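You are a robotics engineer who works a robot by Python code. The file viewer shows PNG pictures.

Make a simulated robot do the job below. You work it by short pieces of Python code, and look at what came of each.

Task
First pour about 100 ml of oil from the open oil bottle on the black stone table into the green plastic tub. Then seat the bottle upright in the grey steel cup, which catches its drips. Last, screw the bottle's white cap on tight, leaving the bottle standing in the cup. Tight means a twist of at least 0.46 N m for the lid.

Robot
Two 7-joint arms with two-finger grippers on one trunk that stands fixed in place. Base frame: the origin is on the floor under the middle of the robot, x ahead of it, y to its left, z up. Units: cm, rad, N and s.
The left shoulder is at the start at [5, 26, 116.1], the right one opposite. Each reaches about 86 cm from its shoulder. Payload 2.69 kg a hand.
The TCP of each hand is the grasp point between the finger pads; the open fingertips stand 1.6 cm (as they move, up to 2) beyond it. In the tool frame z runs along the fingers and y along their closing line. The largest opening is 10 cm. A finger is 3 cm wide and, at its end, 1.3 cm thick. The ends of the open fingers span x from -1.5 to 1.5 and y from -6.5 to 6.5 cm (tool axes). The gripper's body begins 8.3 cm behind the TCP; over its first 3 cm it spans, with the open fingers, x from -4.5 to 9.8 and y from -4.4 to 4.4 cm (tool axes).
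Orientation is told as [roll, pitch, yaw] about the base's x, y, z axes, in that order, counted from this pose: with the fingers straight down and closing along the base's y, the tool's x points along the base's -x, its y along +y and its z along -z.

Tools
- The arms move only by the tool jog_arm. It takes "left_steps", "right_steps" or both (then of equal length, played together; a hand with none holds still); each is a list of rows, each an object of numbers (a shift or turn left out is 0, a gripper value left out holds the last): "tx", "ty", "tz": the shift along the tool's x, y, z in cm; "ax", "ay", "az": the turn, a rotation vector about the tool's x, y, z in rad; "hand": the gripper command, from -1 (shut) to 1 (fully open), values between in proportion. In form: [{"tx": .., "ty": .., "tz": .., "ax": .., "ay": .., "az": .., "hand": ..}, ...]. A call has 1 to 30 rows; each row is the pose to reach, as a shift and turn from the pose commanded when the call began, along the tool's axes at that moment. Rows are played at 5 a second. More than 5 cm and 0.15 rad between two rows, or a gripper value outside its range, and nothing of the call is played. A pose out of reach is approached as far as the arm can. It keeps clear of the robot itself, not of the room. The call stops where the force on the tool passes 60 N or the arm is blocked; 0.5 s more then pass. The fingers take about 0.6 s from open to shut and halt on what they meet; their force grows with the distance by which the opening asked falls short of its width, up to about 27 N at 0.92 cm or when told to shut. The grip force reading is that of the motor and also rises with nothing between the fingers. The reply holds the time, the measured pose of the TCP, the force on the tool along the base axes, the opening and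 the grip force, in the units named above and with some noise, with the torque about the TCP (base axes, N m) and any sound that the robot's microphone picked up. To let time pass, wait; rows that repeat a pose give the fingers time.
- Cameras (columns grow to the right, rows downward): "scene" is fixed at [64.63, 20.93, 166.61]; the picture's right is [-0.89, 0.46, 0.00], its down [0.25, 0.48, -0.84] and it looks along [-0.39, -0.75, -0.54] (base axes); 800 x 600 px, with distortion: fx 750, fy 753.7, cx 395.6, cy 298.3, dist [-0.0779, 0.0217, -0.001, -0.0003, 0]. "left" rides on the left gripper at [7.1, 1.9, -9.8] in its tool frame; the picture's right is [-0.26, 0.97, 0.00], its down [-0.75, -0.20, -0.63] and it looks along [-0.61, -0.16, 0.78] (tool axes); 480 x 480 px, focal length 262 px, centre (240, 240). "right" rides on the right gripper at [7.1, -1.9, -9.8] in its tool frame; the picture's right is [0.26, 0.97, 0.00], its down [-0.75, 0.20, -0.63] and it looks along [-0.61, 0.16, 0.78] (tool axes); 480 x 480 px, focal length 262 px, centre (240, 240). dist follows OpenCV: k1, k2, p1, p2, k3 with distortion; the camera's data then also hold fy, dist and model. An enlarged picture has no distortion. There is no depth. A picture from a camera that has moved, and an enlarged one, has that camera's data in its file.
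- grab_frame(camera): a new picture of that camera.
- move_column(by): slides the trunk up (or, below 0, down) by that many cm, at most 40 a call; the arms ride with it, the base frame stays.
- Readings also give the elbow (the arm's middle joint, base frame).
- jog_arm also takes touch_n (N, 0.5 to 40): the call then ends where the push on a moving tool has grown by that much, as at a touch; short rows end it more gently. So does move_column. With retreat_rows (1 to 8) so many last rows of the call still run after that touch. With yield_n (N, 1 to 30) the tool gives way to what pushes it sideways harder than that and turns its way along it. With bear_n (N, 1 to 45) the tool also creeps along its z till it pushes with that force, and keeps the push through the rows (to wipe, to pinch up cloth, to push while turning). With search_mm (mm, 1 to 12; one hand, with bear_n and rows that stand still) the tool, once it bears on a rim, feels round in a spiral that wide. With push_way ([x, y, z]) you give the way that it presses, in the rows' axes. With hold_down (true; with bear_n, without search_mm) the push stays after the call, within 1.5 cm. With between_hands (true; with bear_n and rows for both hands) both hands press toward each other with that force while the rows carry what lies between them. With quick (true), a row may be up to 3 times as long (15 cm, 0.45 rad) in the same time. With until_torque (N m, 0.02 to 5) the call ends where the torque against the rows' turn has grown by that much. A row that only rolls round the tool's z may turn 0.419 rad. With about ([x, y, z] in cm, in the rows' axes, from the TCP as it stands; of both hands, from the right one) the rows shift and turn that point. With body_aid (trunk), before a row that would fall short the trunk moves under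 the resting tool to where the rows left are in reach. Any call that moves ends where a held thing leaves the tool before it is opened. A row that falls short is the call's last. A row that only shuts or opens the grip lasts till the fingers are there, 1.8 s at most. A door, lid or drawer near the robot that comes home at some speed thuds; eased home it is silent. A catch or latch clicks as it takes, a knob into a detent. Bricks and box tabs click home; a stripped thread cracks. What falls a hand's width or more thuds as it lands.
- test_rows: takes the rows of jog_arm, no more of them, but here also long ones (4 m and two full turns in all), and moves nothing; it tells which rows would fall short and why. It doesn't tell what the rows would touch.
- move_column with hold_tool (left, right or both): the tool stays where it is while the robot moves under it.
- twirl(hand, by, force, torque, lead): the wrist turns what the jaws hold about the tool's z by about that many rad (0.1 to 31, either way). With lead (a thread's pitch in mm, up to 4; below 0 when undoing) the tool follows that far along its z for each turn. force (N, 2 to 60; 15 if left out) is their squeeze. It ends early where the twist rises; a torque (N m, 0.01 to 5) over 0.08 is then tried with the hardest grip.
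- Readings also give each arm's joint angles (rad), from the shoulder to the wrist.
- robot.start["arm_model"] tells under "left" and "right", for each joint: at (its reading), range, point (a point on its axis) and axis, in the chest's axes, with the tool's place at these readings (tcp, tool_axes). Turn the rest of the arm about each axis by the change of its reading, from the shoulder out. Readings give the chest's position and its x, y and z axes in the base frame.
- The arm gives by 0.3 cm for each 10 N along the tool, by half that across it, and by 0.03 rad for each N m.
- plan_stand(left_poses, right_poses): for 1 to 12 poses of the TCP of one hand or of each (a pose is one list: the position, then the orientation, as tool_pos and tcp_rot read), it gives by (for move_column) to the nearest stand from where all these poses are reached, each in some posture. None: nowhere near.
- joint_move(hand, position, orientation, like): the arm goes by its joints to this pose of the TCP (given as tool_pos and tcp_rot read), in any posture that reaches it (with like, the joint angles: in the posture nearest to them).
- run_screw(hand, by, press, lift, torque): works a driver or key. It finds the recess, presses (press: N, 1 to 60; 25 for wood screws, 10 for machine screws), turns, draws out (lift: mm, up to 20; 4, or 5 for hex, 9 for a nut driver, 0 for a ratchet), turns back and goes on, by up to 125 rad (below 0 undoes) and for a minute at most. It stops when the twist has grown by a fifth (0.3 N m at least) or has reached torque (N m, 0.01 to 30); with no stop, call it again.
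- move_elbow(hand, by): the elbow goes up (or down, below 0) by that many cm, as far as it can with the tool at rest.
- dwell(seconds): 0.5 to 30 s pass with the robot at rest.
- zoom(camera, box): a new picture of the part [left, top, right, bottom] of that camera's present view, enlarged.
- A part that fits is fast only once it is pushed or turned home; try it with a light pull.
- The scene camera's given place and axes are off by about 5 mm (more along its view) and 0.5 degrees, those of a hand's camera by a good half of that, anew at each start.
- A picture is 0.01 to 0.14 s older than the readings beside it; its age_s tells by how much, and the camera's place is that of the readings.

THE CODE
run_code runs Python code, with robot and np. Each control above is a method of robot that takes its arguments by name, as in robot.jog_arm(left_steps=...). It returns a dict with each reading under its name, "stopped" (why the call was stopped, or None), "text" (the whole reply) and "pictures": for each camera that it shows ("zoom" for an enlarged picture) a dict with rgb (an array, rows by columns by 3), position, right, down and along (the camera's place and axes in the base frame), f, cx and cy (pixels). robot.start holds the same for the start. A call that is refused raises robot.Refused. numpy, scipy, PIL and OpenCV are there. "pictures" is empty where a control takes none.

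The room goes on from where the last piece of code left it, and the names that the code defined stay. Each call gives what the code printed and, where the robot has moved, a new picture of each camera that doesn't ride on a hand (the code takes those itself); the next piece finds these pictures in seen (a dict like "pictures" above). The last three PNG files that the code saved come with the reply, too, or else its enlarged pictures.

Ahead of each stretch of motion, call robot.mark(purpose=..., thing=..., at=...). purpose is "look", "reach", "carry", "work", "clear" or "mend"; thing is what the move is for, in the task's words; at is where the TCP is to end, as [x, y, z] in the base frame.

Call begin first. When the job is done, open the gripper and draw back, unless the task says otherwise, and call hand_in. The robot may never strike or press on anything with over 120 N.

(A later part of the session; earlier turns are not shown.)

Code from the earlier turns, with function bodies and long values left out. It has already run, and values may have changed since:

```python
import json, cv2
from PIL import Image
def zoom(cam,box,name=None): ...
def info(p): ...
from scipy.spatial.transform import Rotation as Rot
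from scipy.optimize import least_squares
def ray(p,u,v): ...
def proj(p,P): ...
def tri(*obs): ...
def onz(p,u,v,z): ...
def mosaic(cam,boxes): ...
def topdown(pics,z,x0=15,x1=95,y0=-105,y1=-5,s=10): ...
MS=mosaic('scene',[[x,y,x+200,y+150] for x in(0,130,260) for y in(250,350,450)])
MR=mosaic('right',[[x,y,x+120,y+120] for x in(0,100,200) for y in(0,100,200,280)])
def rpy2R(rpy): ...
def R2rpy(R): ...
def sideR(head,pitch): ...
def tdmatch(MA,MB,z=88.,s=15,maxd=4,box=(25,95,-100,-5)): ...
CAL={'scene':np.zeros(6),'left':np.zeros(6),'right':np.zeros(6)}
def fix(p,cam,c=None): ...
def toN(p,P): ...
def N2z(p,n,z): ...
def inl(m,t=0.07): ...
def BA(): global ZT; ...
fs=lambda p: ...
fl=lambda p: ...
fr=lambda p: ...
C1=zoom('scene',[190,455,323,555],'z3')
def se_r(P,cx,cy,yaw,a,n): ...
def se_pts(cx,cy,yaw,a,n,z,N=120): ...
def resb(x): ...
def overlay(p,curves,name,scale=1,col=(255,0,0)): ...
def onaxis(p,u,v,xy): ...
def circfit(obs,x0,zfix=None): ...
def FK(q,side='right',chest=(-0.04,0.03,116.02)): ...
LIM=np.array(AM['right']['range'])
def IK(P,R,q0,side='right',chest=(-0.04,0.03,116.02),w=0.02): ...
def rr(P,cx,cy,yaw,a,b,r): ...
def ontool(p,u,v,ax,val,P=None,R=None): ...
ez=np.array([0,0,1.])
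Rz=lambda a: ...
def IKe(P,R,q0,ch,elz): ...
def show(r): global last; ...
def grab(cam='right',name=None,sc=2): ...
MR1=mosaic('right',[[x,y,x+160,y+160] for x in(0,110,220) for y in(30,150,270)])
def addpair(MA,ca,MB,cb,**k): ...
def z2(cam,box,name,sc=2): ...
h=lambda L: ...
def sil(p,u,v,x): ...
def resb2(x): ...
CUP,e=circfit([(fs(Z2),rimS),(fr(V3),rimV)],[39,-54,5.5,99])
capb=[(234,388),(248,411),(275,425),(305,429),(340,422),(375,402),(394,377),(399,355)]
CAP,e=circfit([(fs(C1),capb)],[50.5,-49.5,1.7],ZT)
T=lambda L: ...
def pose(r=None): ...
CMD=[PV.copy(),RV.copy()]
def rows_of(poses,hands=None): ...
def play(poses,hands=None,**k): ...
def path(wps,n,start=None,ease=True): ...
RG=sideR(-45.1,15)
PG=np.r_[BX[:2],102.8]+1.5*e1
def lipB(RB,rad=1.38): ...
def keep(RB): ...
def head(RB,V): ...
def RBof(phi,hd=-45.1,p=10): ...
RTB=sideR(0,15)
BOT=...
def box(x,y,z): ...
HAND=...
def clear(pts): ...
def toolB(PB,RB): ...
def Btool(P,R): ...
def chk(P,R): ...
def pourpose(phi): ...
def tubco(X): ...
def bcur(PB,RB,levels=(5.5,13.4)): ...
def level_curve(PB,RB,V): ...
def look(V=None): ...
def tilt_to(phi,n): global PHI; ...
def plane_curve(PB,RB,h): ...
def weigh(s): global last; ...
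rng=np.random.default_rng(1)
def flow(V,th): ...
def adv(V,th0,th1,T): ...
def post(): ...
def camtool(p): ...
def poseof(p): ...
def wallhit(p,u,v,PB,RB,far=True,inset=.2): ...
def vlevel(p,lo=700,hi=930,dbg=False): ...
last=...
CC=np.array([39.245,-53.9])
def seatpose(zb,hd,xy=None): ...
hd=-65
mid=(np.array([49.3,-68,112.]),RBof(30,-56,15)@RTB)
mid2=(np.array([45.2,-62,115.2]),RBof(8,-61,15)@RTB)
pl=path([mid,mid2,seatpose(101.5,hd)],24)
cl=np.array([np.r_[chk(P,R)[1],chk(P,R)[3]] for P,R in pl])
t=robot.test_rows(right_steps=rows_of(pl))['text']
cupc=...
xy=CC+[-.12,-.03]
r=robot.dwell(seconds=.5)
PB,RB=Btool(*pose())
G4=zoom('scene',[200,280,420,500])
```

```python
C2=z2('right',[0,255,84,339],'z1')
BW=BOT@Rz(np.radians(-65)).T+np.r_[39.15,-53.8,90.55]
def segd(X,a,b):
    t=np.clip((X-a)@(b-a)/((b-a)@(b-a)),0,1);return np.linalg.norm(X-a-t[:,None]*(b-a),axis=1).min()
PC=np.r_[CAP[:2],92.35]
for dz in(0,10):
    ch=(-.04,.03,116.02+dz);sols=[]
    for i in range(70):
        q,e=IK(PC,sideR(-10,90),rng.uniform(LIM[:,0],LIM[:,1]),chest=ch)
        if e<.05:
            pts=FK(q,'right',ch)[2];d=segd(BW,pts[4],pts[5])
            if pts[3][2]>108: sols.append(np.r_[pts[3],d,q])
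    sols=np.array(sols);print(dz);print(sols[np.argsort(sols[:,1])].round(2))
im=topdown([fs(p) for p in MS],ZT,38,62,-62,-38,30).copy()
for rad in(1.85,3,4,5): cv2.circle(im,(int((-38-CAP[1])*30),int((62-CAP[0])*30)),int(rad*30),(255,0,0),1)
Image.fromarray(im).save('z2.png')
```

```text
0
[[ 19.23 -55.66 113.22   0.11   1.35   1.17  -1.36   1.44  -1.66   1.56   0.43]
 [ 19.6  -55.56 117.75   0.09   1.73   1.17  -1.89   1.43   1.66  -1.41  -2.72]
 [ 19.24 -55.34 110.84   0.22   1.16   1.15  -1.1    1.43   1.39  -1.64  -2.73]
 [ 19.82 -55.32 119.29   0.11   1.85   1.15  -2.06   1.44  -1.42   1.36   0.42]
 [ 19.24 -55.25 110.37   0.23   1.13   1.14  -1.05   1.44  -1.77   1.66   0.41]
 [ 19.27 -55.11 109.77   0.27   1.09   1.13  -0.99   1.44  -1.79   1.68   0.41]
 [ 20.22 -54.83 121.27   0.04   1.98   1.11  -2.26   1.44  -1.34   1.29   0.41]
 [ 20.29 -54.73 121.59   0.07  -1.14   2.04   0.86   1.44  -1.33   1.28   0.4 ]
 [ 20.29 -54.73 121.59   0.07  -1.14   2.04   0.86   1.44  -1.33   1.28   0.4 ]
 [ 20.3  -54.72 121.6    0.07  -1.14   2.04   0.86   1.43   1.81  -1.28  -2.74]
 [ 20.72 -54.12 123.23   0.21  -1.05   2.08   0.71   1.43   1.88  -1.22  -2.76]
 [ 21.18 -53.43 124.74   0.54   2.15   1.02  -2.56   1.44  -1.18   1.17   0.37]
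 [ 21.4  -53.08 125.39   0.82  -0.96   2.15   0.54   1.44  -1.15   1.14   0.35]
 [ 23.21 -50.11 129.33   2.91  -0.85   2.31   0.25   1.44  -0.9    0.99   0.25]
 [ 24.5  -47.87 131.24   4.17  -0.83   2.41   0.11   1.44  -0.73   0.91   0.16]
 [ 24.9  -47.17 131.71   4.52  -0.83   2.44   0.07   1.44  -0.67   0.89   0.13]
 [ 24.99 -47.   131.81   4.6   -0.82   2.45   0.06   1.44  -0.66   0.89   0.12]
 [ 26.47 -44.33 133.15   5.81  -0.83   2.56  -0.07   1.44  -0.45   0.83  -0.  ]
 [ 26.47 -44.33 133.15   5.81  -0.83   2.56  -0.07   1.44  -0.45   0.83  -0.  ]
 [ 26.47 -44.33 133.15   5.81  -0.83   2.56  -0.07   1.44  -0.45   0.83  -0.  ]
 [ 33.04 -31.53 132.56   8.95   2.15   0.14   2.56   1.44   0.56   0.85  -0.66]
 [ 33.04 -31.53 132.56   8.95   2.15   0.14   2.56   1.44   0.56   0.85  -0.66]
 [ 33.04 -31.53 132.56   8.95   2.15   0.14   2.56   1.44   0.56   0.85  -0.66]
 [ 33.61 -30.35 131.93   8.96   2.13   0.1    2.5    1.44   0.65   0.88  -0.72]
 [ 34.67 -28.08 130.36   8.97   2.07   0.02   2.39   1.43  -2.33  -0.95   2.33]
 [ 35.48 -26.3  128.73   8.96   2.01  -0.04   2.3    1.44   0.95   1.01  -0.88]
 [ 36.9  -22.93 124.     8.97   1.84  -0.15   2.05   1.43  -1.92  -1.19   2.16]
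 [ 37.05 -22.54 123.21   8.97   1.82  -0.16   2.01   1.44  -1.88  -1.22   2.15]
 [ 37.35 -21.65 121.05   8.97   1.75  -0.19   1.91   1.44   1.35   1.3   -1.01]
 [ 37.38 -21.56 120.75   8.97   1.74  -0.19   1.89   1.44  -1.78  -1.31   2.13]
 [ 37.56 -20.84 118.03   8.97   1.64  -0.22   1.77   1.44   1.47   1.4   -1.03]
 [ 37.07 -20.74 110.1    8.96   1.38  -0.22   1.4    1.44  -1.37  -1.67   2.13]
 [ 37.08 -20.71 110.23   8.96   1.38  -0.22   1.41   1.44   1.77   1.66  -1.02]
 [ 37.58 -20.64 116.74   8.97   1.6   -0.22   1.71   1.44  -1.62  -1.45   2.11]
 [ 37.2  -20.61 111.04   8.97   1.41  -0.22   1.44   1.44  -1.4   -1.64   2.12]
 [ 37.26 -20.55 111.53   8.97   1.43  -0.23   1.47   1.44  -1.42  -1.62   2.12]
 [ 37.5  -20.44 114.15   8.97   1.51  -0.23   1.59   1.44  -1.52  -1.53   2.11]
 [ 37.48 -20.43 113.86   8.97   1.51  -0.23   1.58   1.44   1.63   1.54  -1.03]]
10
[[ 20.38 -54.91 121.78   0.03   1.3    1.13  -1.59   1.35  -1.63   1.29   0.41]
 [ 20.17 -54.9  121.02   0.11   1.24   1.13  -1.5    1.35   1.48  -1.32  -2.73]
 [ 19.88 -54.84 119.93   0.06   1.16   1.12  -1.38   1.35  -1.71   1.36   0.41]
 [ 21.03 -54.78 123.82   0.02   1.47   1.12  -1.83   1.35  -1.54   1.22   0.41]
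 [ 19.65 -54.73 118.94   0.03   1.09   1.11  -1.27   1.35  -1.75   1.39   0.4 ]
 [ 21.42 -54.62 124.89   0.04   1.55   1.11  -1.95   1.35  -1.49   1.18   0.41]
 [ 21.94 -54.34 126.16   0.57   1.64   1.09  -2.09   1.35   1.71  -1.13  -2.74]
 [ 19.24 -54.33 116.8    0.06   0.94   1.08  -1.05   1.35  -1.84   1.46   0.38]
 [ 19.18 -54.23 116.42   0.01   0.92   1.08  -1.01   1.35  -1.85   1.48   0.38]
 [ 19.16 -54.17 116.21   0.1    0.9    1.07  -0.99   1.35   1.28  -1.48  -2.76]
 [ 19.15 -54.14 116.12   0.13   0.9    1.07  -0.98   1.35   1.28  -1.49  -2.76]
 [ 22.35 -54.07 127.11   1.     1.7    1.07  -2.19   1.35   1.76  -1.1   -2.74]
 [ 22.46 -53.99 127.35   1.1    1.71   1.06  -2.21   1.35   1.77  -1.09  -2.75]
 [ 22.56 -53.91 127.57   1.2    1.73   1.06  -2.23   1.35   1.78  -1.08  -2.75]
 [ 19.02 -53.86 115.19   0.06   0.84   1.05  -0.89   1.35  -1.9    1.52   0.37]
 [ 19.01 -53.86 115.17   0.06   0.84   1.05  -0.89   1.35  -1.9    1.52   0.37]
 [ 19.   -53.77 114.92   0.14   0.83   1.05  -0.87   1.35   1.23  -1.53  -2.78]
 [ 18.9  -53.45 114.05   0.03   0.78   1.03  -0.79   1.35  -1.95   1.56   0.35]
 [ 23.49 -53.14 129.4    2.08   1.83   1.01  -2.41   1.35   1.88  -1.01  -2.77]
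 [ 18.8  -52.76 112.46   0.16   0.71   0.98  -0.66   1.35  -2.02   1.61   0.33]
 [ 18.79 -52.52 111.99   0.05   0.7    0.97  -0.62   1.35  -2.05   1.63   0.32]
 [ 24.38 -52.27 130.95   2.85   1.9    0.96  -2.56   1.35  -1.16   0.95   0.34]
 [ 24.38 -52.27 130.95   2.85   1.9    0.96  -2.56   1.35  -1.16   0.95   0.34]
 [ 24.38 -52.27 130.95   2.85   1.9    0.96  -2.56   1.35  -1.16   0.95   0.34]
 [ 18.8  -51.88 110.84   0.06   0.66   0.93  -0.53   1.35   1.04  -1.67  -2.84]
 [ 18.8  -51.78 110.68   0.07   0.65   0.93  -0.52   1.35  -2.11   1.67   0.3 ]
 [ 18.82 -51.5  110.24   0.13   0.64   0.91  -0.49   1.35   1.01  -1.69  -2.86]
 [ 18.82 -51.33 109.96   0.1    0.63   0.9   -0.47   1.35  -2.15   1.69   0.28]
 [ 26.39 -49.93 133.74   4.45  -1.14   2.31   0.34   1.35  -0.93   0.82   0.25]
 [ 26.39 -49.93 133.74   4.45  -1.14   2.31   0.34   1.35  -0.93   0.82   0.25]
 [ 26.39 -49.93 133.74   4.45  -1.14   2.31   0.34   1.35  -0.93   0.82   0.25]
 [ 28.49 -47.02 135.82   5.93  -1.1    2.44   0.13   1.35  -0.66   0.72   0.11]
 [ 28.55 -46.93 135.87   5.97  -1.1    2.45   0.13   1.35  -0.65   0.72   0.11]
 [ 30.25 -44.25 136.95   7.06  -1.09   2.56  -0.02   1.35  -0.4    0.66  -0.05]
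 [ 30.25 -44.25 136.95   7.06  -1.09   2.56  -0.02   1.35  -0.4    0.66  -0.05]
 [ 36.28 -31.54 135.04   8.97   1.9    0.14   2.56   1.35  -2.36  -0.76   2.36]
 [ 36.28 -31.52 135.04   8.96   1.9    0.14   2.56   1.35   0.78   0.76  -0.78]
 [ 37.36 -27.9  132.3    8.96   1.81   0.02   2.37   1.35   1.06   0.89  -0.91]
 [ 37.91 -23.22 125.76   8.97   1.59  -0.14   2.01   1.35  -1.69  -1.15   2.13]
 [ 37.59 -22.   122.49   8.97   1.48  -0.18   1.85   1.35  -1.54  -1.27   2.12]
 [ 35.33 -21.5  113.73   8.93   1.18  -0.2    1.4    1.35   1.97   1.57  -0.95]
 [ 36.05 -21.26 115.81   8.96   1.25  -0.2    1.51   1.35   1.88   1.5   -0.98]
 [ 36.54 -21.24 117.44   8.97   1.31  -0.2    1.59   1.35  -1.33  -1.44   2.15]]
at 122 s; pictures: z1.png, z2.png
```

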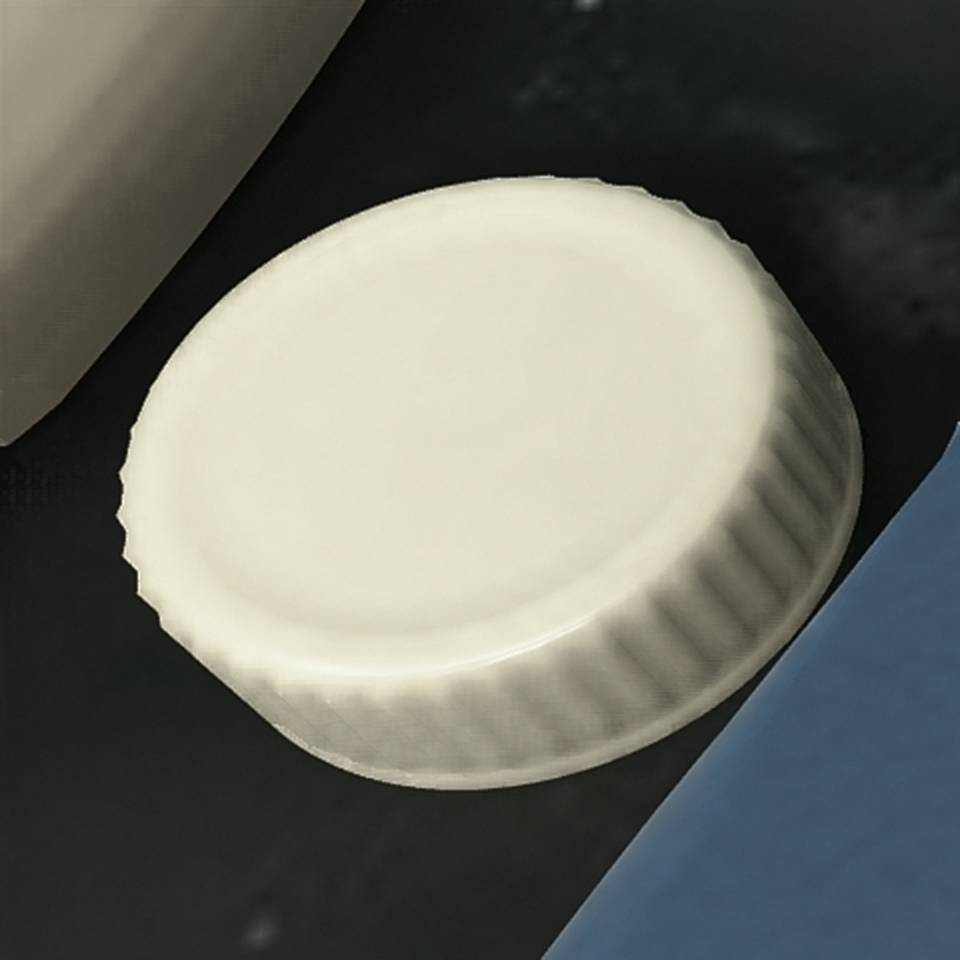

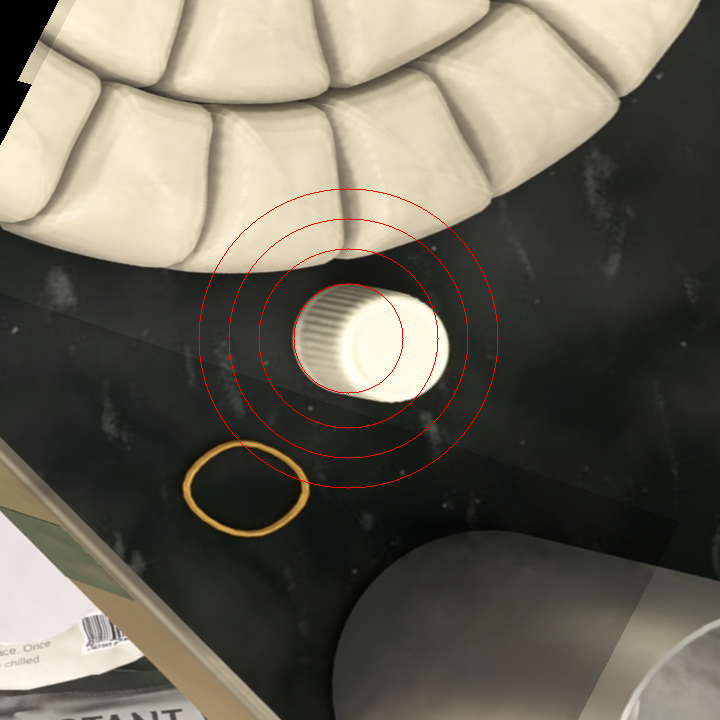

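```python
capb2=h([(275,725),(330,764),(400,785),(470,791),(560,780),(660,742),(740,690),(810,620),(850,540),(863,460),(850,400)])
print('cap base',circfit([(fs(C1),capb),(fr(C2),capb2)],[50.5,-49.5,1.7,90.2]),circfit([(fr(C2),capb2)],[50.5,-49.5,1.7],ZT))
top2=h([(163,625),(125,555),(120,475),(150,390),(230,292),(330,228),(440,187),(550,176),(640,188),(720,225)])
top1=[(228,327),(240,295),(270,266),(315,253),(355,260),(385,287)]
print('cap top',circfit([(fs(C1),top1),(fr(C2),top2)],[50.5,-49.5,1.7,92]))
print(tri((fs(C1),308,308),(fr(C2),455/2,436/2)))
def jac(q,ch):
    p,R,_=FK(q,'right',ch);J=np.zeros((6,7))
    for i in range(7):
        d=np.zeros(7);d[i]=1e-5;p2,R2,_=FK(q+d,'right',ch);J[:3,i]=(p2-p)/1e-5;J[3:,i]=Rot.from_matrix(R2@R.T).as_rotvec()/1e-5
    return p,R,J
def follow(q,P,R,ch,n=30):
    p,r_,_=FK(q,'right',ch);q=np.array(q,float)
    for Pi,Ri in path([(P,R)],n,start=(p,Rot.from_matrix(r_).as_matrix()),ease=False):
        p,r_,J=jac(q,ch);q=q+np.linalg.pinv(J)@np.r_[Pi-p,Rot.from_matrix(Ri@r_.T).as_rotvec()]
    return q
ch=(-.04,.03,116.02)
print(follow([0.206,2.169,-0.325,2.346,0.618,-1.196,-1.218],PG-7*RG[:,2],RG,ch),'real -0.37 1.854 -0.019 1.904 0.195 -1.072 -1.183')
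print(follow([-0.37,1.854,-0.019,1.904,0.195,-1.072,-1.183],PG,RG,ch),'real -0.728, 1.974, 0.192, 1.616, 0.202, -0.888, -1.049')
print(follow([-0.562,1.969,0.126,1.655,0.288,-0.881,-1.168],*pourpose(58),ch),'real -0.358, 1.37, 0.344, 1.827, 0.122, -1.119, -0.723')
print(follow([-0.291,1.681,0.379,2.334,0.422,-1.918,-1.457],*pose(),ch),'real',last['right_joint angles'])
```

```text
cap base (array([ 50.758, -49.422,   1.829,  90.389]), np.float64(0.010826946536920738)) (array([ 50.839, -49.434,   1.826]), np.float64(0.005126986675733809))
cap top (array([ 50.747, -49.416,   1.765,  92.065]), np.float64(0.015810292961124173))
(array([ 50.701, -49.356,  92.215]), [0.07, 0.07])
[-0.375  1.86  -0.019  1.905  0.198 -1.075 -1.177] real -0.37 1.854 -0.019 1.904 0.195 -1.072 -1.183
[-0.727  1.974  0.191  1.616  0.206 -0.889 -1.053] real -0.728, 1.974, 0.192, 1.616, 0.202, -0.888, -1.049
[-0.346  1.37   0.333  1.824  0.119 -1.117 -0.723] real -0.358, 1.37, 0.344, 1.827, 0.122, -1.119, -0.723
[-0.62   1.768  0.265  2.314  0.286 -1.842 -1.078] real [-0.637, 1.759, 0.284, 2.314, 0.278, -1.847, -1.086]
at 122 s; pictures: none, as the robot has not moved
```

```python
CAPXY=np.array([50.77,-49.43]);PC=np.r_[CAPXY,92.4];RC=sideR(8,90)
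qn=np.array(last['right_joint angles']);Ps,Rs=pose()
def bclear(q,ch):
    p,R,pts=FK(q,'right',ch);from scipy.spatial import cKDTree
    return round(float(cKDTree(BW).query(HAND@R.T+p)[0].min()),1),round(float(segd(BW,pts[4],pts[5])),1)
for dz in(0,6,10):
    ch=(-.04,.03,116.1+dz);ch0=(-.04,.03,116.1)
    def f(q):
        p,r_,pts=FK(q,'right',ch);return np.r_[p-PC,20*Rot.from_matrix(r_@RC.T).as_rotvec(),q[1]-2.51]
    qc=least_squares(f,[-1,2.5,0,1.4,-.5,.7,-.3]).x;print('dz',dz,'pick',qc,FK(qc,'right',ch)[2][3],bclear(qc,ch))
    q=qc
    for z in(100,112,123):
        q=follow(q,np.r_[CAPXY,z],RC,ch);print('   z',z,q,bclear(q,ch))
    qh=q
    for hd_ in(8,60,110,140):
        q=follow(qh,np.array([39.15,-53.8,120]),sideR(hd_,90),ch);print('   neck',hd_,q,FK(q,'right',ch)[2][3])
    for k_ in range(4):
        q=follow(q,np.array([39.15,-53.8,119]),sideR(140-80*(k_+1),90),ch);print('   turn',q,FK(q,'right',ch)[2][3])
qr=follow(qn,Ps-8*Rs[:,2],Rs,ch0);print('retreat',qr,FK(qr,'right',ch0)[0])
for t in np.linspace(0,1,11):
    q=qr+(qh-qr)*t;p,R,pts=FK(q,'right',ch);print(round(t,1),p,'wrist',pts[5],bclear(q,ch))
```

```text
dz 0 pick [-0.824  2.51  -0.011  1.437 -0.549  0.851 -0.256] [ 25.866 -45.466 132.71 ] (3.4, 5.5)
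   z 100 [-0.663  2.532 -0.034  1.433 -0.534  1.006 -0.266] (3.4, 9.1)
   z 112 [-0.499  2.586 -0.024  1.309 -0.49   1.288 -0.303] (6.5, 17.8)
   z 123 [-0.464  2.652  0.017  1.047 -0.443  1.584 -0.364] (9.8, 26.3)
   neck 8 [-0.051  2.523 -0.226  1.496 -0.59   1.453 -0.369] [  8.257 -45.456 142.604]
   neck 60 [-0.02   2.359 -0.061  1.496 -0.779  1.561 -1.144] [  7.419 -49.322 139.374]
   neck 110 [-0.024  2.219  0.097  1.496 -0.926  1.669 -1.922] [  7.429 -52.147 136.143]
   neck 140 [-0.042  2.149  0.191  1.496 -0.998  1.73  -2.403] [  7.687 -53.403 134.35 ]
   turn [-0.016  2.327 -0.05   1.519 -0.812  1.555 -1.119] [  7.313 -50.046 138.636]
   turn [-0.074  2.584 -0.298  1.519 -0.514  1.389  0.065] [  8.908 -43.932 143.574]
   turn [-0.211  2.855 -0.568  1.519 -0.125  1.292  1.161] [ 13.168 -36.316 146.409]
   turn [-0.41   3.082 -0.862  1.518  0.279  1.315  2.239] [ 19.242 -29.441 145.715]
dz 6 pick [-0.979  2.51   0.014  1.401 -0.529  0.742 -0.271] [ 28.194 -45.426 135.318] (3.4, 6.3)
   z 100 [-0.787  2.525 -0.031  1.441 -0.526  0.876 -0.27 ] (3.4, 9.8)
   z 112 [-0.566  2.568 -0.049  1.39  -0.495  1.136 -0.293] (6.5, 18.3)
   z 123 [-0.468  2.624 -0.024  1.211 -0.451  1.412 -0.337] (9.8, 27.7)
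   neck 8 [-0.082  2.51  -0.298  1.618 -0.597  1.278 -0.36 ] [  9.024 -45.913 148.154]
   neck 60 [-0.028  2.333 -0.154  1.618 -0.805  1.399 -1.12 ] [  7.574 -50.041 144.613]
   neck 110 [-0.007  2.178 -0.016  1.618 -0.965  1.523 -1.891] [  7.101 -53.09  140.887]
   neck 140 [-0.012  2.095  0.068  1.618 -1.044  1.594 -2.369] [  7.148 -54.459 138.732]
   turn [-0.025  2.295 -0.14   1.635 -0.847  1.398 -1.092] [  7.491 -50.878 143.692]
   turn [-0.114  2.564 -0.352  1.635 -0.525  1.216  0.076] [  9.94  -44.56  148.982]
   turn [-0.27   2.842 -0.59   1.635 -0.098  1.117  1.14 ] [ 14.886 -36.767 151.73 ]
   turn [-0.477  3.075 -0.854  1.635  0.343  1.156  2.188] [ 21.214 -29.67  150.651]
dz 10 pick [-1.092  2.51   0.045  1.357 -0.516  0.683 -0.283] [ 29.574 -45.376 136.618] (3.4, 6.8)
   z 100 [-0.884  2.519 -0.015  1.427 -0.522  0.8   -0.273] (3.4, 10.2)
   z 112 [-0.628  2.556 -0.054  1.423 -0.501  1.042 -0.287] (6.5, 18.5)
   z 123 [-0.491  2.606 -0.042  1.292 -0.461  1.306 -0.322] (9.8, 28.1)
   neck 8 [-0.123  2.497 -0.334  1.68  -0.606  1.163 -0.354] [ 10.037 -46.309 151.666]
   neck 60 [-0.057  2.318 -0.205  1.68  -0.825  1.289 -1.108] [  8.176 -50.455 148.082]
   neck 110 [-0.019  2.158 -0.085  1.68  -0.992  1.42  -1.876] [  7.308 -53.532 144.208]
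   neck 140 [-0.012  2.071 -0.011  1.68  -1.075  1.497 -2.353] [  7.146 -54.928 141.902]
   turn [-0.056  2.278 -0.192  1.693 -0.87   1.29  -1.079] [  8.1   -51.297 147.117]
   turn [-0.162  2.549 -0.381  1.693 -0.531  1.102  0.079] [ 11.144 -45.005 152.415]
   turn [-0.324  2.825 -0.596  1.693 -0.077  1.005  1.124] [ 16.409 -37.308 154.969]
   turn [-0.531  3.058 -0.84   1.693  0.388  1.055  2.154] [ 22.699 -30.205 153.676]
retreat [-0.781  1.951  0.463  2.499  0.502 -2.079 -0.871] [ 36.664 -48.096 105.296]
0.0 [ 36.664 -48.096 115.296] wrist [ 28.32  -30.171 120.711] (3.2, 20.2)
0.1 [ 44.136 -46.808 114.239] wrist [ 31.695 -31.72  120.388] (0.1, 18.5)
0.2 [ 50.828 -44.882 114.179] wrist [ 34.941 -33.558 120.473] (5.1, 16.8)
0.3 [ 56.225 -42.554 114.641] wrist [ 38.025 -35.641 121.063] (8.9, 15.4)
0.4 [ 59.994 -40.25  115.136] wrist [ 40.908 -37.903 122.24 ] (9.7, 14.3)
0.5 [ 62.018 -38.543 115.357] wrist [ 43.541 -40.256 124.07 ] (8.8, 13.9)
0.6 [ 62.362 -38.016 115.322] wrist [ 45.865 -42.598 126.597] (9.2, 14.5)
0.7 [ 61.206 -39.062 115.415] wrist [ 47.818 -44.812 129.836] (11.0, 16.4)
0.8 [ 58.762 -41.698 116.293] wrist [ 49.33  -46.774 133.772] (12.7, 19.5)
0.9 [ 55.225 -45.459 118.659] wrist [ 50.332 -48.355 138.355] (12.3, 23.5)
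1.0 [ 50.769 -49.429 123.   ] wrist [ 50.76  -49.433 143.5  ] (9.8, 28.1)
at 122 s; pictures: none, as the robot has not moved
```

```python
ch=(-.04,.03,124.1)
Rup=sideR(-62,22)
back=(Ps-5.5*Rs[:,2],Rs);up=(np.array([36.7,-48.3,117.]),Rup)
pl=path([back,up],14)
q=qn
for P,R in pl:
    q=follow(q,P,R,ch0,4);print(P,q,bclear(q,ch0))
qr=np.clip(q,LIM[:,0],LIM[:,1])
PH=np.r_[CAPXY,121.]
def f(q):
    p,r_,pts=FK(q,'right',ch);return np.r_[p-PH,20*Rot.from_matrix(r_@RC.T).as_rotvec(),q[1]-2.53]
qh=least_squares(f,qh).x;print('hover',qh)
for t in np.linspace(0,1,21):
    q=qr+(qh-qr)*t;p,R,pts=FK(q,'right',ch);print(round(t,2),p,bclear(q,ch))
qc=follow(qh,PC,RC,ch);print(qc,bclear(qc,ch))
print(robot.test_rows(right_steps=rows_of(pl))['text'])
```

```text
[ 39.615 -54.451 103.229] [-0.656  1.778  0.296  2.331  0.294 -1.866 -1.06 ] (0.1, 13.0)
[ 39.148 -53.437 103.374] [-0.68   1.806  0.315  2.359  0.319 -1.899 -1.027] (0.1, 13.7)
[ 38.572 -52.19  103.664] [-0.707  1.839  0.343  2.393  0.353 -1.94  -0.989] (0.1, 14.5)
[ 38.013 -50.983 104.12 ] [-0.728  1.87   0.373  2.426  0.391 -1.981 -0.956] (0.2, 15.3)
[ 37.653 -50.223 104.716] [-0.729  1.886  0.395  2.449  0.421 -2.008 -0.947] (0.1, 15.8)
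[ 37.427 -49.763 105.556] [-0.707  1.886  0.411  2.466  0.446 -2.024 -0.962] (0.2, 16.3)
[ 37.222 -49.347 106.721] [-0.667  1.878  0.428  2.485  0.479 -2.036 -0.996] (0.3, 17.0)
[ 37.048 -48.995 108.17 ] [-0.614  1.863  0.451  2.501  0.519 -2.044 -1.045] (0.4, 17.8)
[ 36.91  -48.719 109.827] [-0.552  1.845  0.479  2.512  0.568 -2.05  -1.107] (0.9, 18.7)
[ 36.811 -48.521 111.587] [-0.49   1.828  0.514  2.515  0.623 -2.054 -1.172] (1.3, 19.5)
[ 36.748 -48.396 113.323] [-0.433  1.816  0.551  2.511  0.681 -2.057 -1.234] (2.0, 20.0)
[ 36.715 -48.33  114.897] [-0.386  1.81   0.586  2.5    0.734 -2.058 -1.287] (2.8, 20.4)
[ 36.702 -48.305 116.168] [-0.352  1.808  0.614  2.487  0.778 -2.058 -1.328] (3.5, 20.8)
[ 36.7 -48.3 117. ] [-0.331  1.808  0.633  2.477  0.806 -2.057 -1.354] (3.6, 21.1)
hover [-0.492  2.53   0.063  1.292 -0.581  1.345 -0.252]
0.0 [ 37.534 -47.735 124.805] (6.3, 25.0)
0.05 [ 41.452 -47.228 125.593] (5.3, 24.3)
0.1 [ 45.168 -46.579 126.576] (6.2, 23.6)
0.15 [ 48.625 -45.768 127.666] (8.9, 22.9)
0.2 [ 51.778 -44.783 128.765] (11.5, 22.3)
0.25 [ 54.589 -43.629 129.77 ] (13.4, 21.7)
0.3 [ 57.031 -42.332 130.575] (15.2, 21.1)
0.35 [ 59.086 -40.941 131.086] (15.9, 20.6)
0.4 [ 60.742 -39.531 131.228] (15.2, 20.1)
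0.45 [ 61.994 -38.195 130.953] (14.7, 19.8)
0.5 [ 62.839 -37.042 130.246] (14.4, 19.5)
0.55 [ 63.279 -36.187 129.134] (14.4, 19.5)
0.6 [ 63.317 -35.737 127.684] (14.3, 19.5)
0.65 [ 62.956 -35.782 126.003] (14.5, 19.8)
0.7 [ 62.206 -36.383 124.233] (14.8, 20.2)
0.75 [ 61.078 -37.559 122.54 ] (15.5, 20.8)
0.8 [ 59.593 -39.284 121.101] (15.2, 21.5)
0.85 [ 57.777 -41.48  120.091] (14.2, 22.4)
0.9 [ 55.668 -44.021 119.665] (13.0, 23.5)
0.95 [ 53.312 -46.738 119.943] (12.5, 24.7)
1.0 [ 50.77 -49.43 121.  ] (9.3, 26.0)
[-1.04   2.446  0.111  1.381 -0.661  0.748 -0.195] (3.4, 5.9)
every row is in reach
at 122 s; pictures: scene
```

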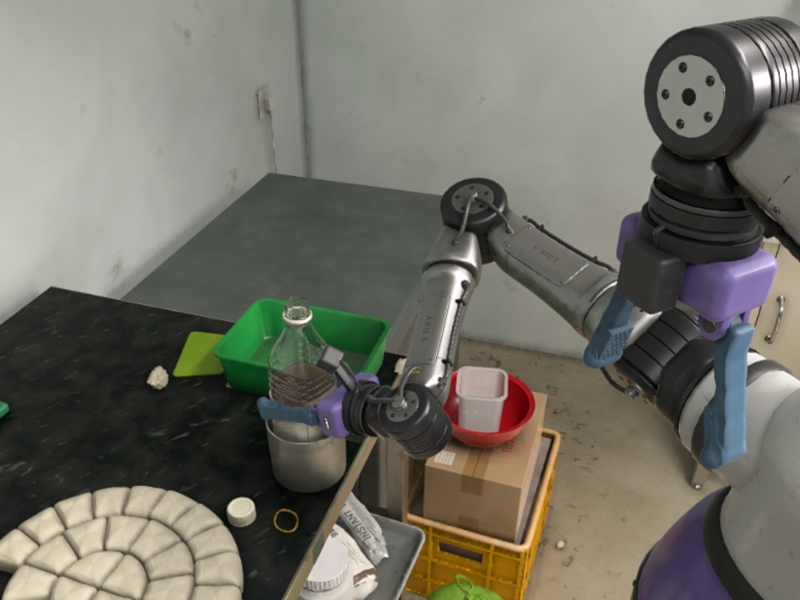

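```python
robot.mark(purpose='clear',thing='oil bottle',at=[36.7,-48.3,125.])
r=play([tuple(CMD)]+pl,[1.0]+[None]*len(pl))
N1=grab('right','z1')
if r['stopped'] is None:
    r=robot.move_column(by=8);show(r);CMD[0]=CMD[0]+8*ez
    N2=grab('right','z2')
    N3=zoom('scene',[230,270,363,370],'z3')
```

```text
t 126.2 stop None pos [36.8, -48.4, 116.91] rot [0.009, 1.195, 2.072] F [0.3, -0.2, 0.2] None T [0.01, 0.01, 0.01] w 10.0 0.0 q [0.028, 2.189, 0.131, 2.482, 1.004, -1.728, -1.084] elb [6.41, -52.89, 135.69] chest 116.13
["right joints allow a turn about the tool's z of: [4.189, -2.094]"]
t 127.7 stop None pos [36.87, -48.39, 124.82] rot [0.011, 1.193, 2.072] F [1.0, -0.3, -0.2] None T [0.02, 0.0, 0.03] w 10.0 0.0 q [0.023, 2.187, 0.131, 2.484, 1.002, -1.73, -1.08] elb [6.65, -52.77, 143.68] chest 124.18
at 128 s; pictures: scene, z1.png, z2.png, z3.png
```

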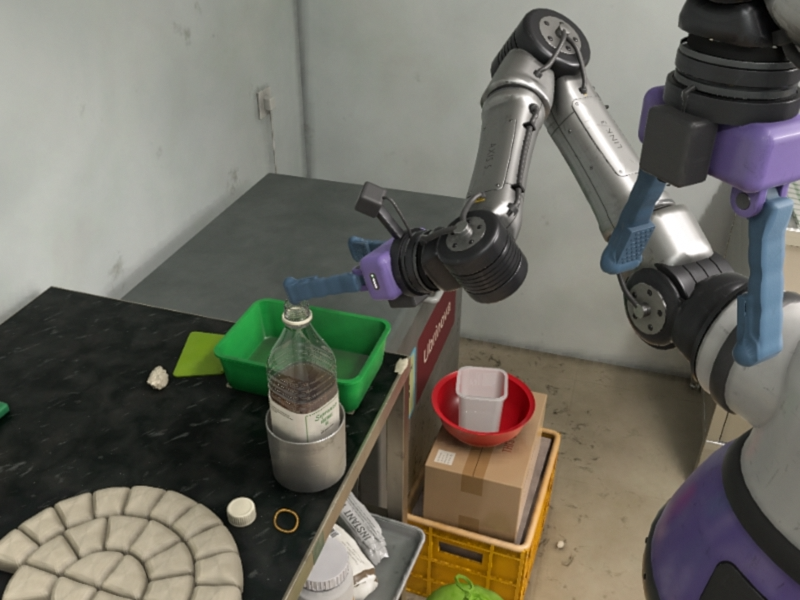

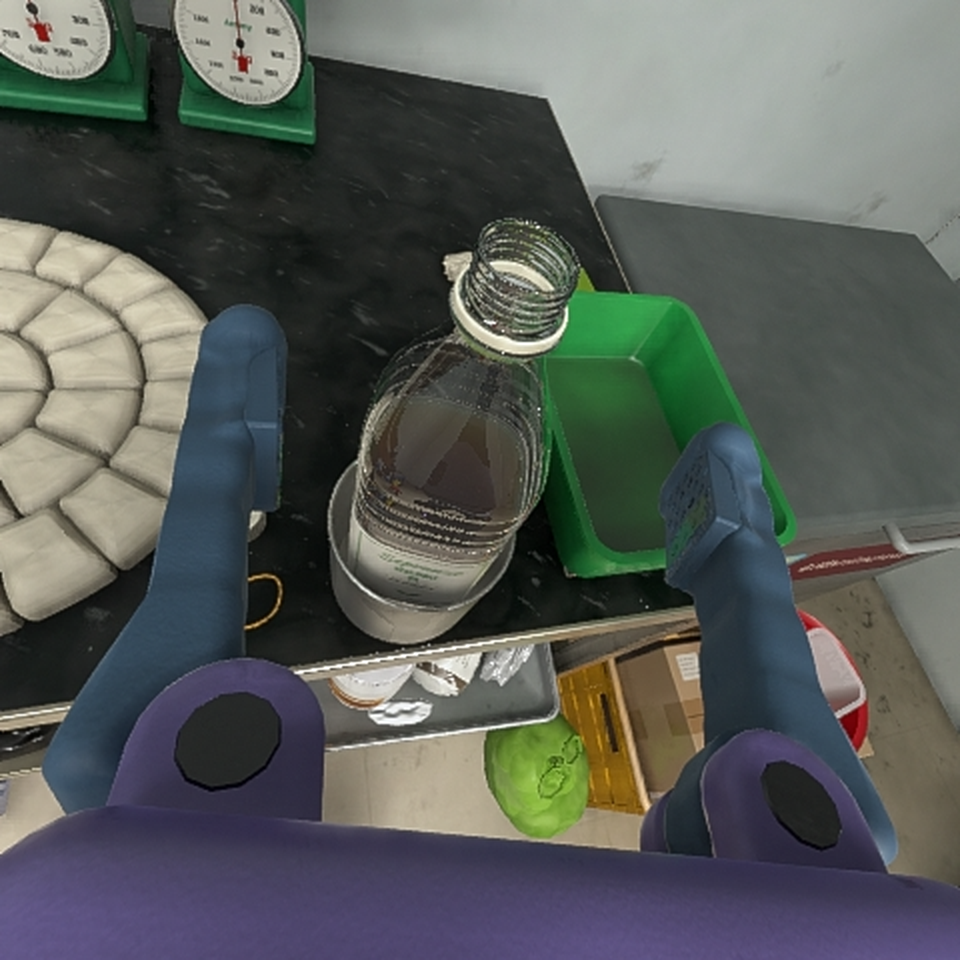

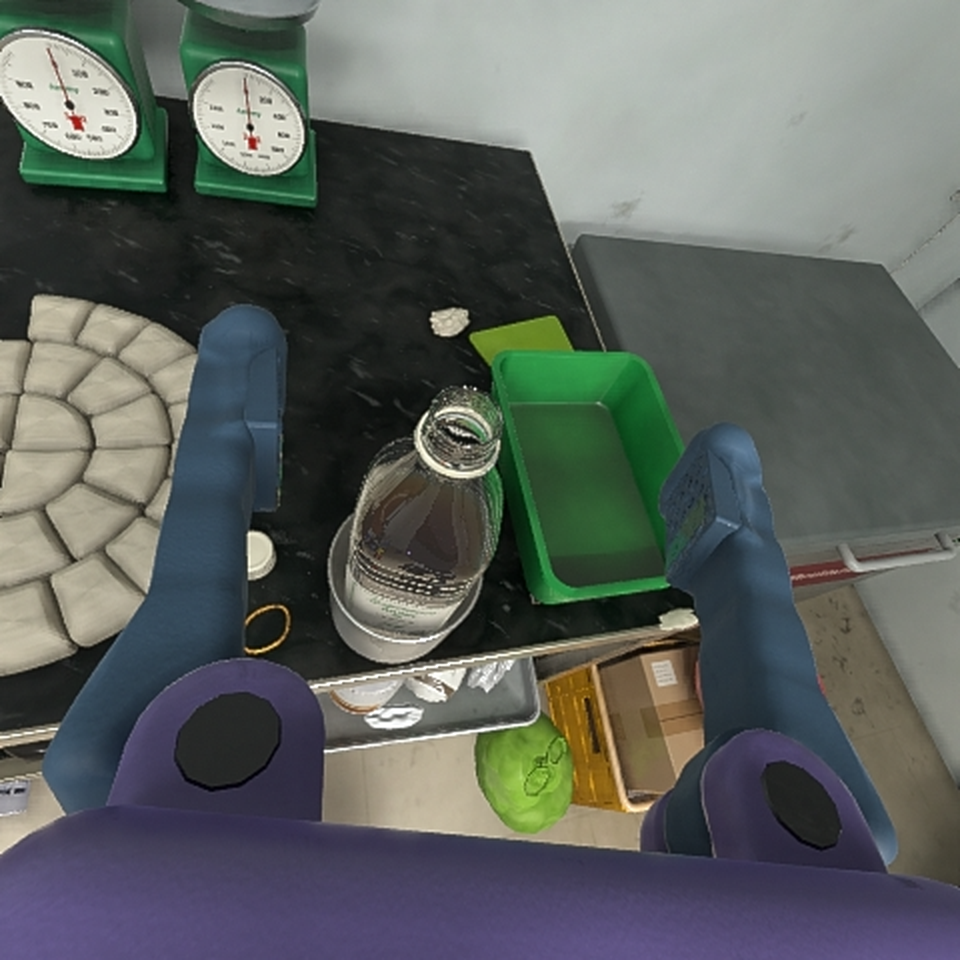

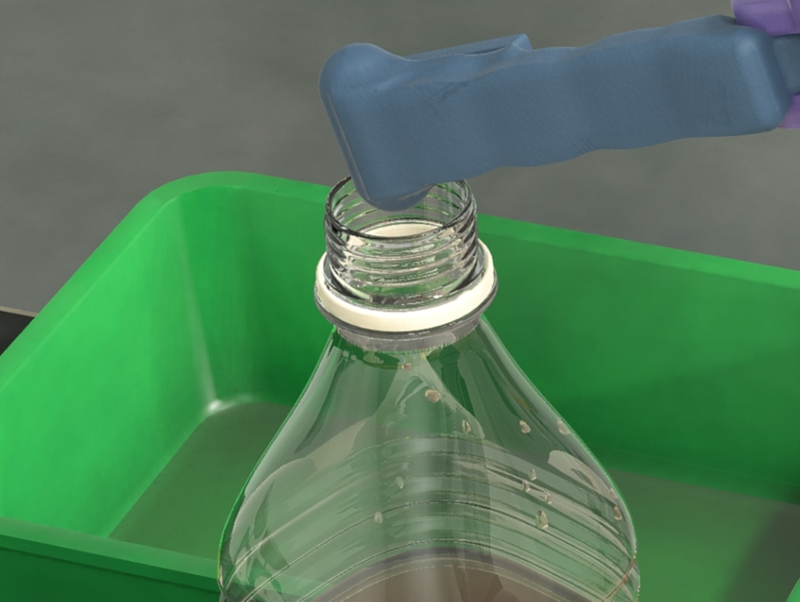

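```python
N4=z2('right',[190,178,270,258],'z1')
qr=np.array(last['right_joint angles'])
for t in np.linspace(0,1,11):
    q=qr+(qh-qr)*t;p,R,pts=FK(q,'right',ch);print(round(t,2),p,bclear(q,ch),round(segd(p[None],pose()[0],PH),1))
print(tri((fs(N3),400.5,204),(fr(N1),528/2,256/2),(fr(N2),466/2,418/2)))
```

```text
0.0 [ 36.71  -48.294 124.688] (6.7, 27.6) 0.2
0.1 [ 44.213 -47.274 126.154] (5.5, 25.7) 3.6
0.2 [ 50.679 -45.562 128.194] (10.4, 24.0) 7.8
0.3 [ 55.727 -43.264 129.974] (14.2, 22.7) 12.0
0.4 [ 59.192 -40.749 130.749] (16.4, 21.8) 15.5
0.5 [ 61.065 -38.629 130.096] (15.9, 21.4) 17.5
0.6 [ 61.426 -37.605 128.065] (16.1, 21.6) 17.4
0.7 [ 60.394 -38.238 125.201] (16.7, 22.3) 15.3
0.8 [ 58.121 -40.72  122.418] (15.2, 23.3) 11.5
0.9 [ 54.813 -44.726 120.742] (13.2, 24.6) 6.2
1.0 [ 50.77 -49.43 121.  ] (9.3, 26.0) 0.0
(array([ 39.257, -53.751, 117.958]), [0.01, 0.03, 0.04])
at 128 s; pictures: z1.png
```

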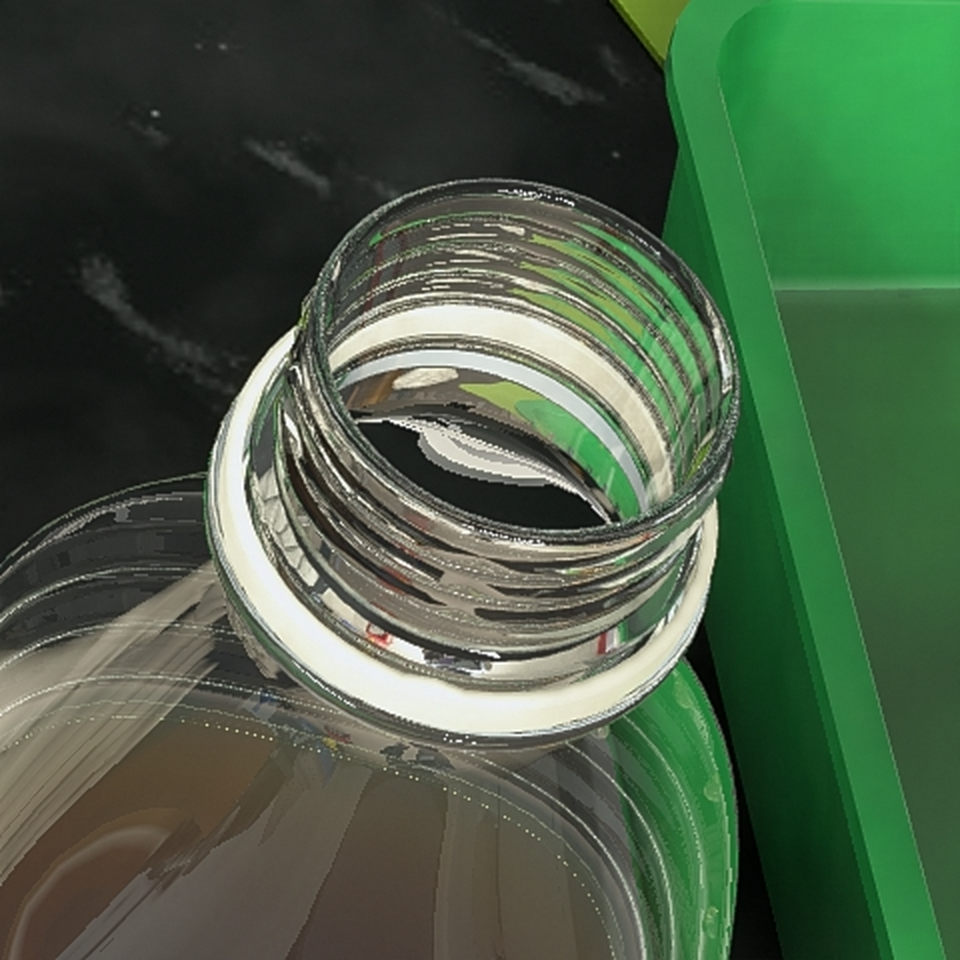

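```python
MO,e=circfit([(fr(N4),h([(311,320),(335,252),(400,198),(490,179),(600,203),(690,272),(738,375),(720,465),(650,528),(550,545),(440,512),(350,432)])),(fs(N3),[(326,207),(335,188),(350,177),(466,180),(475,200),(460,223),(400,240),(345,229)])],[39,-54,1.5,118]);print(MO,e)
print('ring',circfit([(fr(N4),h([(204,490),(230,590),(300,680),(400,737),(500,748),(600,725),(670,672),(710,590)])),(fs(N3),[(314,290),(330,320),(370,337),(410,340),(460,328),(490,303),(497,280)])],[39,-54,1.8,115.5]))
robot.mark(purpose='reach',thing='white cap',at=PC.tolist())
r=robot.joint_move(hand='right',position=PH.tolist(),orientation=R2rpy(RC).tolist(),like=qh.tolist());show(r);CMD[:]=[PH.copy(),RC.copy()]
capc=[se_pts(*CAPXY,0,1.83,2,90.3),se_pts(*CAPXY,0,1.7,2,92.15)]
A1=grab();overlay(fr(A1),capc+cupc,'z1',2)
ch=tuple(last['chest position'])
q=np.array(last['right_joint angles'])
for z in(110,100,96,92.4):
    q=follow(q,np.r_[CAPXY,z],RC,ch);print(z,q,bclear(q,ch))
```

```text
[ 39.249 -53.868   1.495 117.993] 0.05634304224197286
ring (array([ 39.262, -53.884,   1.871, 115.797]), np.float64(0.0411253979716552))
t 132.1 stop None pos [50.76, -49.45, 121.08] rot [0.001, 0.005, -2.998] F [-0.4, 0.1, 0.1] None T [0.01, 0.03, -0.02] w 10.0 0.0 q [-0.506, 2.428, 0.211, 1.3, -0.735, 1.401, -0.166] elb [18.82, -47.23, 145.35] chest 124.16
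110 [-0.642  2.37   0.177  1.427 -0.798  1.156 -0.113] (6.1, 16.4)
100 [-0.852  2.352  0.189  1.44  -0.834  0.945 -0.093] (3.4, 9.1)
96 [-0.957  2.354  0.207  1.417 -0.838  0.869 -0.093] (3.4, 6.7)
92.4 [-1.06   2.361  0.231  1.384 -0.835  0.806 -0.099] (3.4, 4.9)
at 132 s; pictures: scene, z1.png
```

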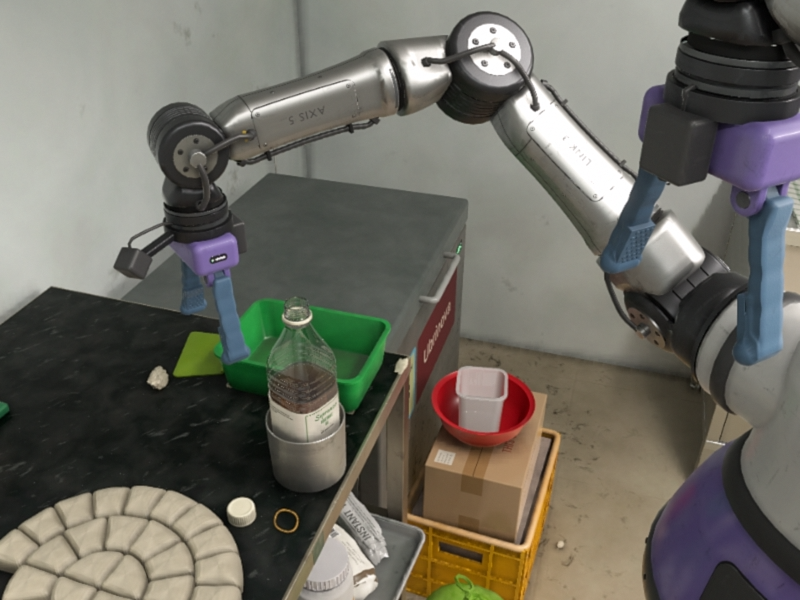

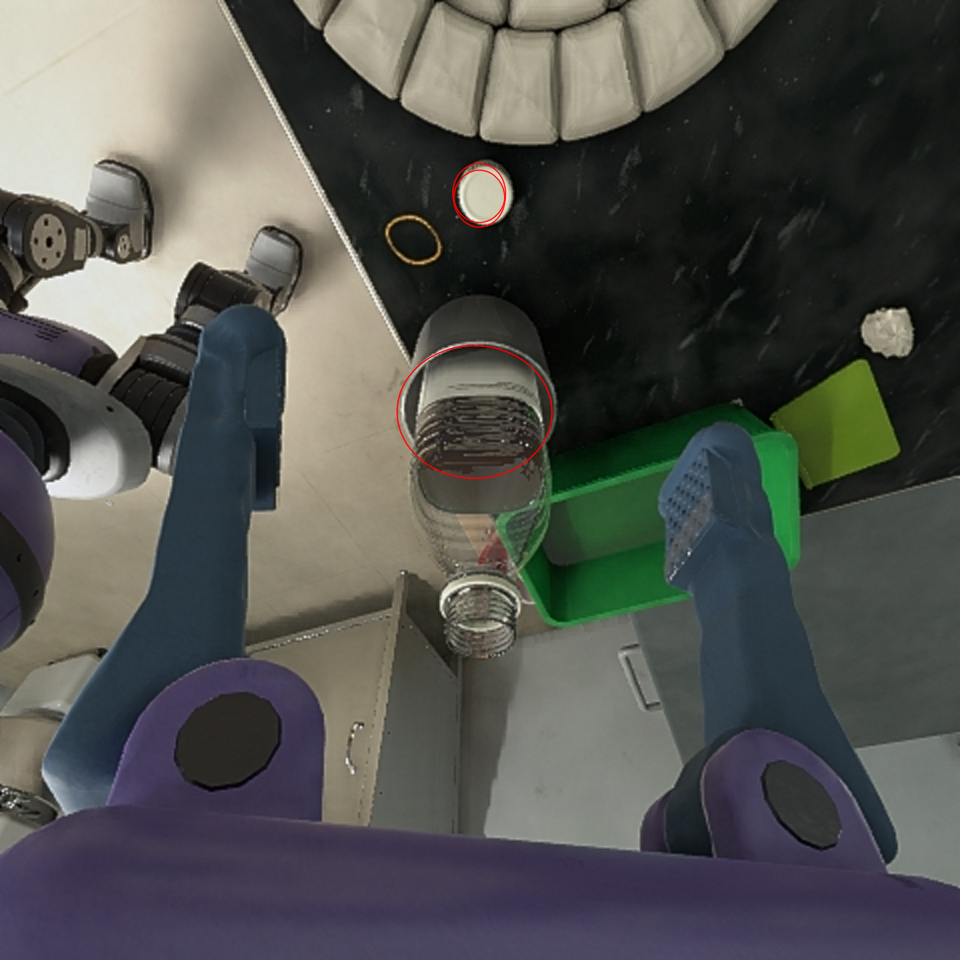

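```python
MR2=mosaic('right',[[x,y,x+160,y+160] for x in(100,210,320) for y in(0,110)])
A1z=zoom('right',[200,57,280,137]);A1n=z2('right',[200,265,280,345],'z2')
addpair(MS,'scene',MR2,'right');addpair(MR,'right',MR2,'right');addpair(MR1,'right',MR2,'right')
CALold={k_:v.copy() for k_,v in CAL.items()}
BA()
overlay(fr(A1z),capc,'z1',2)
print('cap base',circfit([(fs(C1),capb),(fr(C2),capb2)],[50.5,-49.5,1.7,90.2]))
print('cap top',circfit([(fs(C1),top1),(fr(C2),top2)],[50.5,-49.5,1.7,92]))
print(A1['position'],A1z['position'],A1['along'],A1z['along'])
```

```text
scene right 168 134 mean shift [ 0.366 -0.271]
right right 136 107 mean shift [ 0.37  -0.263]
right right 238 196 mean shift [ 0.374 -0.311]
scene [ 0.25  -0.557  0.138] [ 0.673  0.023 -0.045] +- [0.048 0.041 0.057] [0.019 0.025 0.012]
left [ 0.105 -0.155  1.032] [-0.072 -0.284 -0.067] +- [0.037 0.038 0.029] [0.028 0.026 0.012]
right [-0.204  0.235  0.132] [ 0.136 -0.046  0.024] +- [0.012 0.012 0.012] [0.013 0.01  0.005]
ZT 89.94404989388194 0.012804513327000142 rms 0.02441397836302304 prior 41.069373877313325
cap base (array([ 50.917, -49.607,   1.829,  90.035]), np.float64(0.010486206203754574))
cap top (array([ 50.909, -49.599,   1.768,  91.715]), np.float64(0.01781751161169091))
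[ 57.51 -46.43 130.79] [ 57.51 -46.43 130.79] [-0.575 -0.251 -0.779] [-0.575 -0.251 -0.779]
at 132 s; pictures: z2.png, z1.png
```

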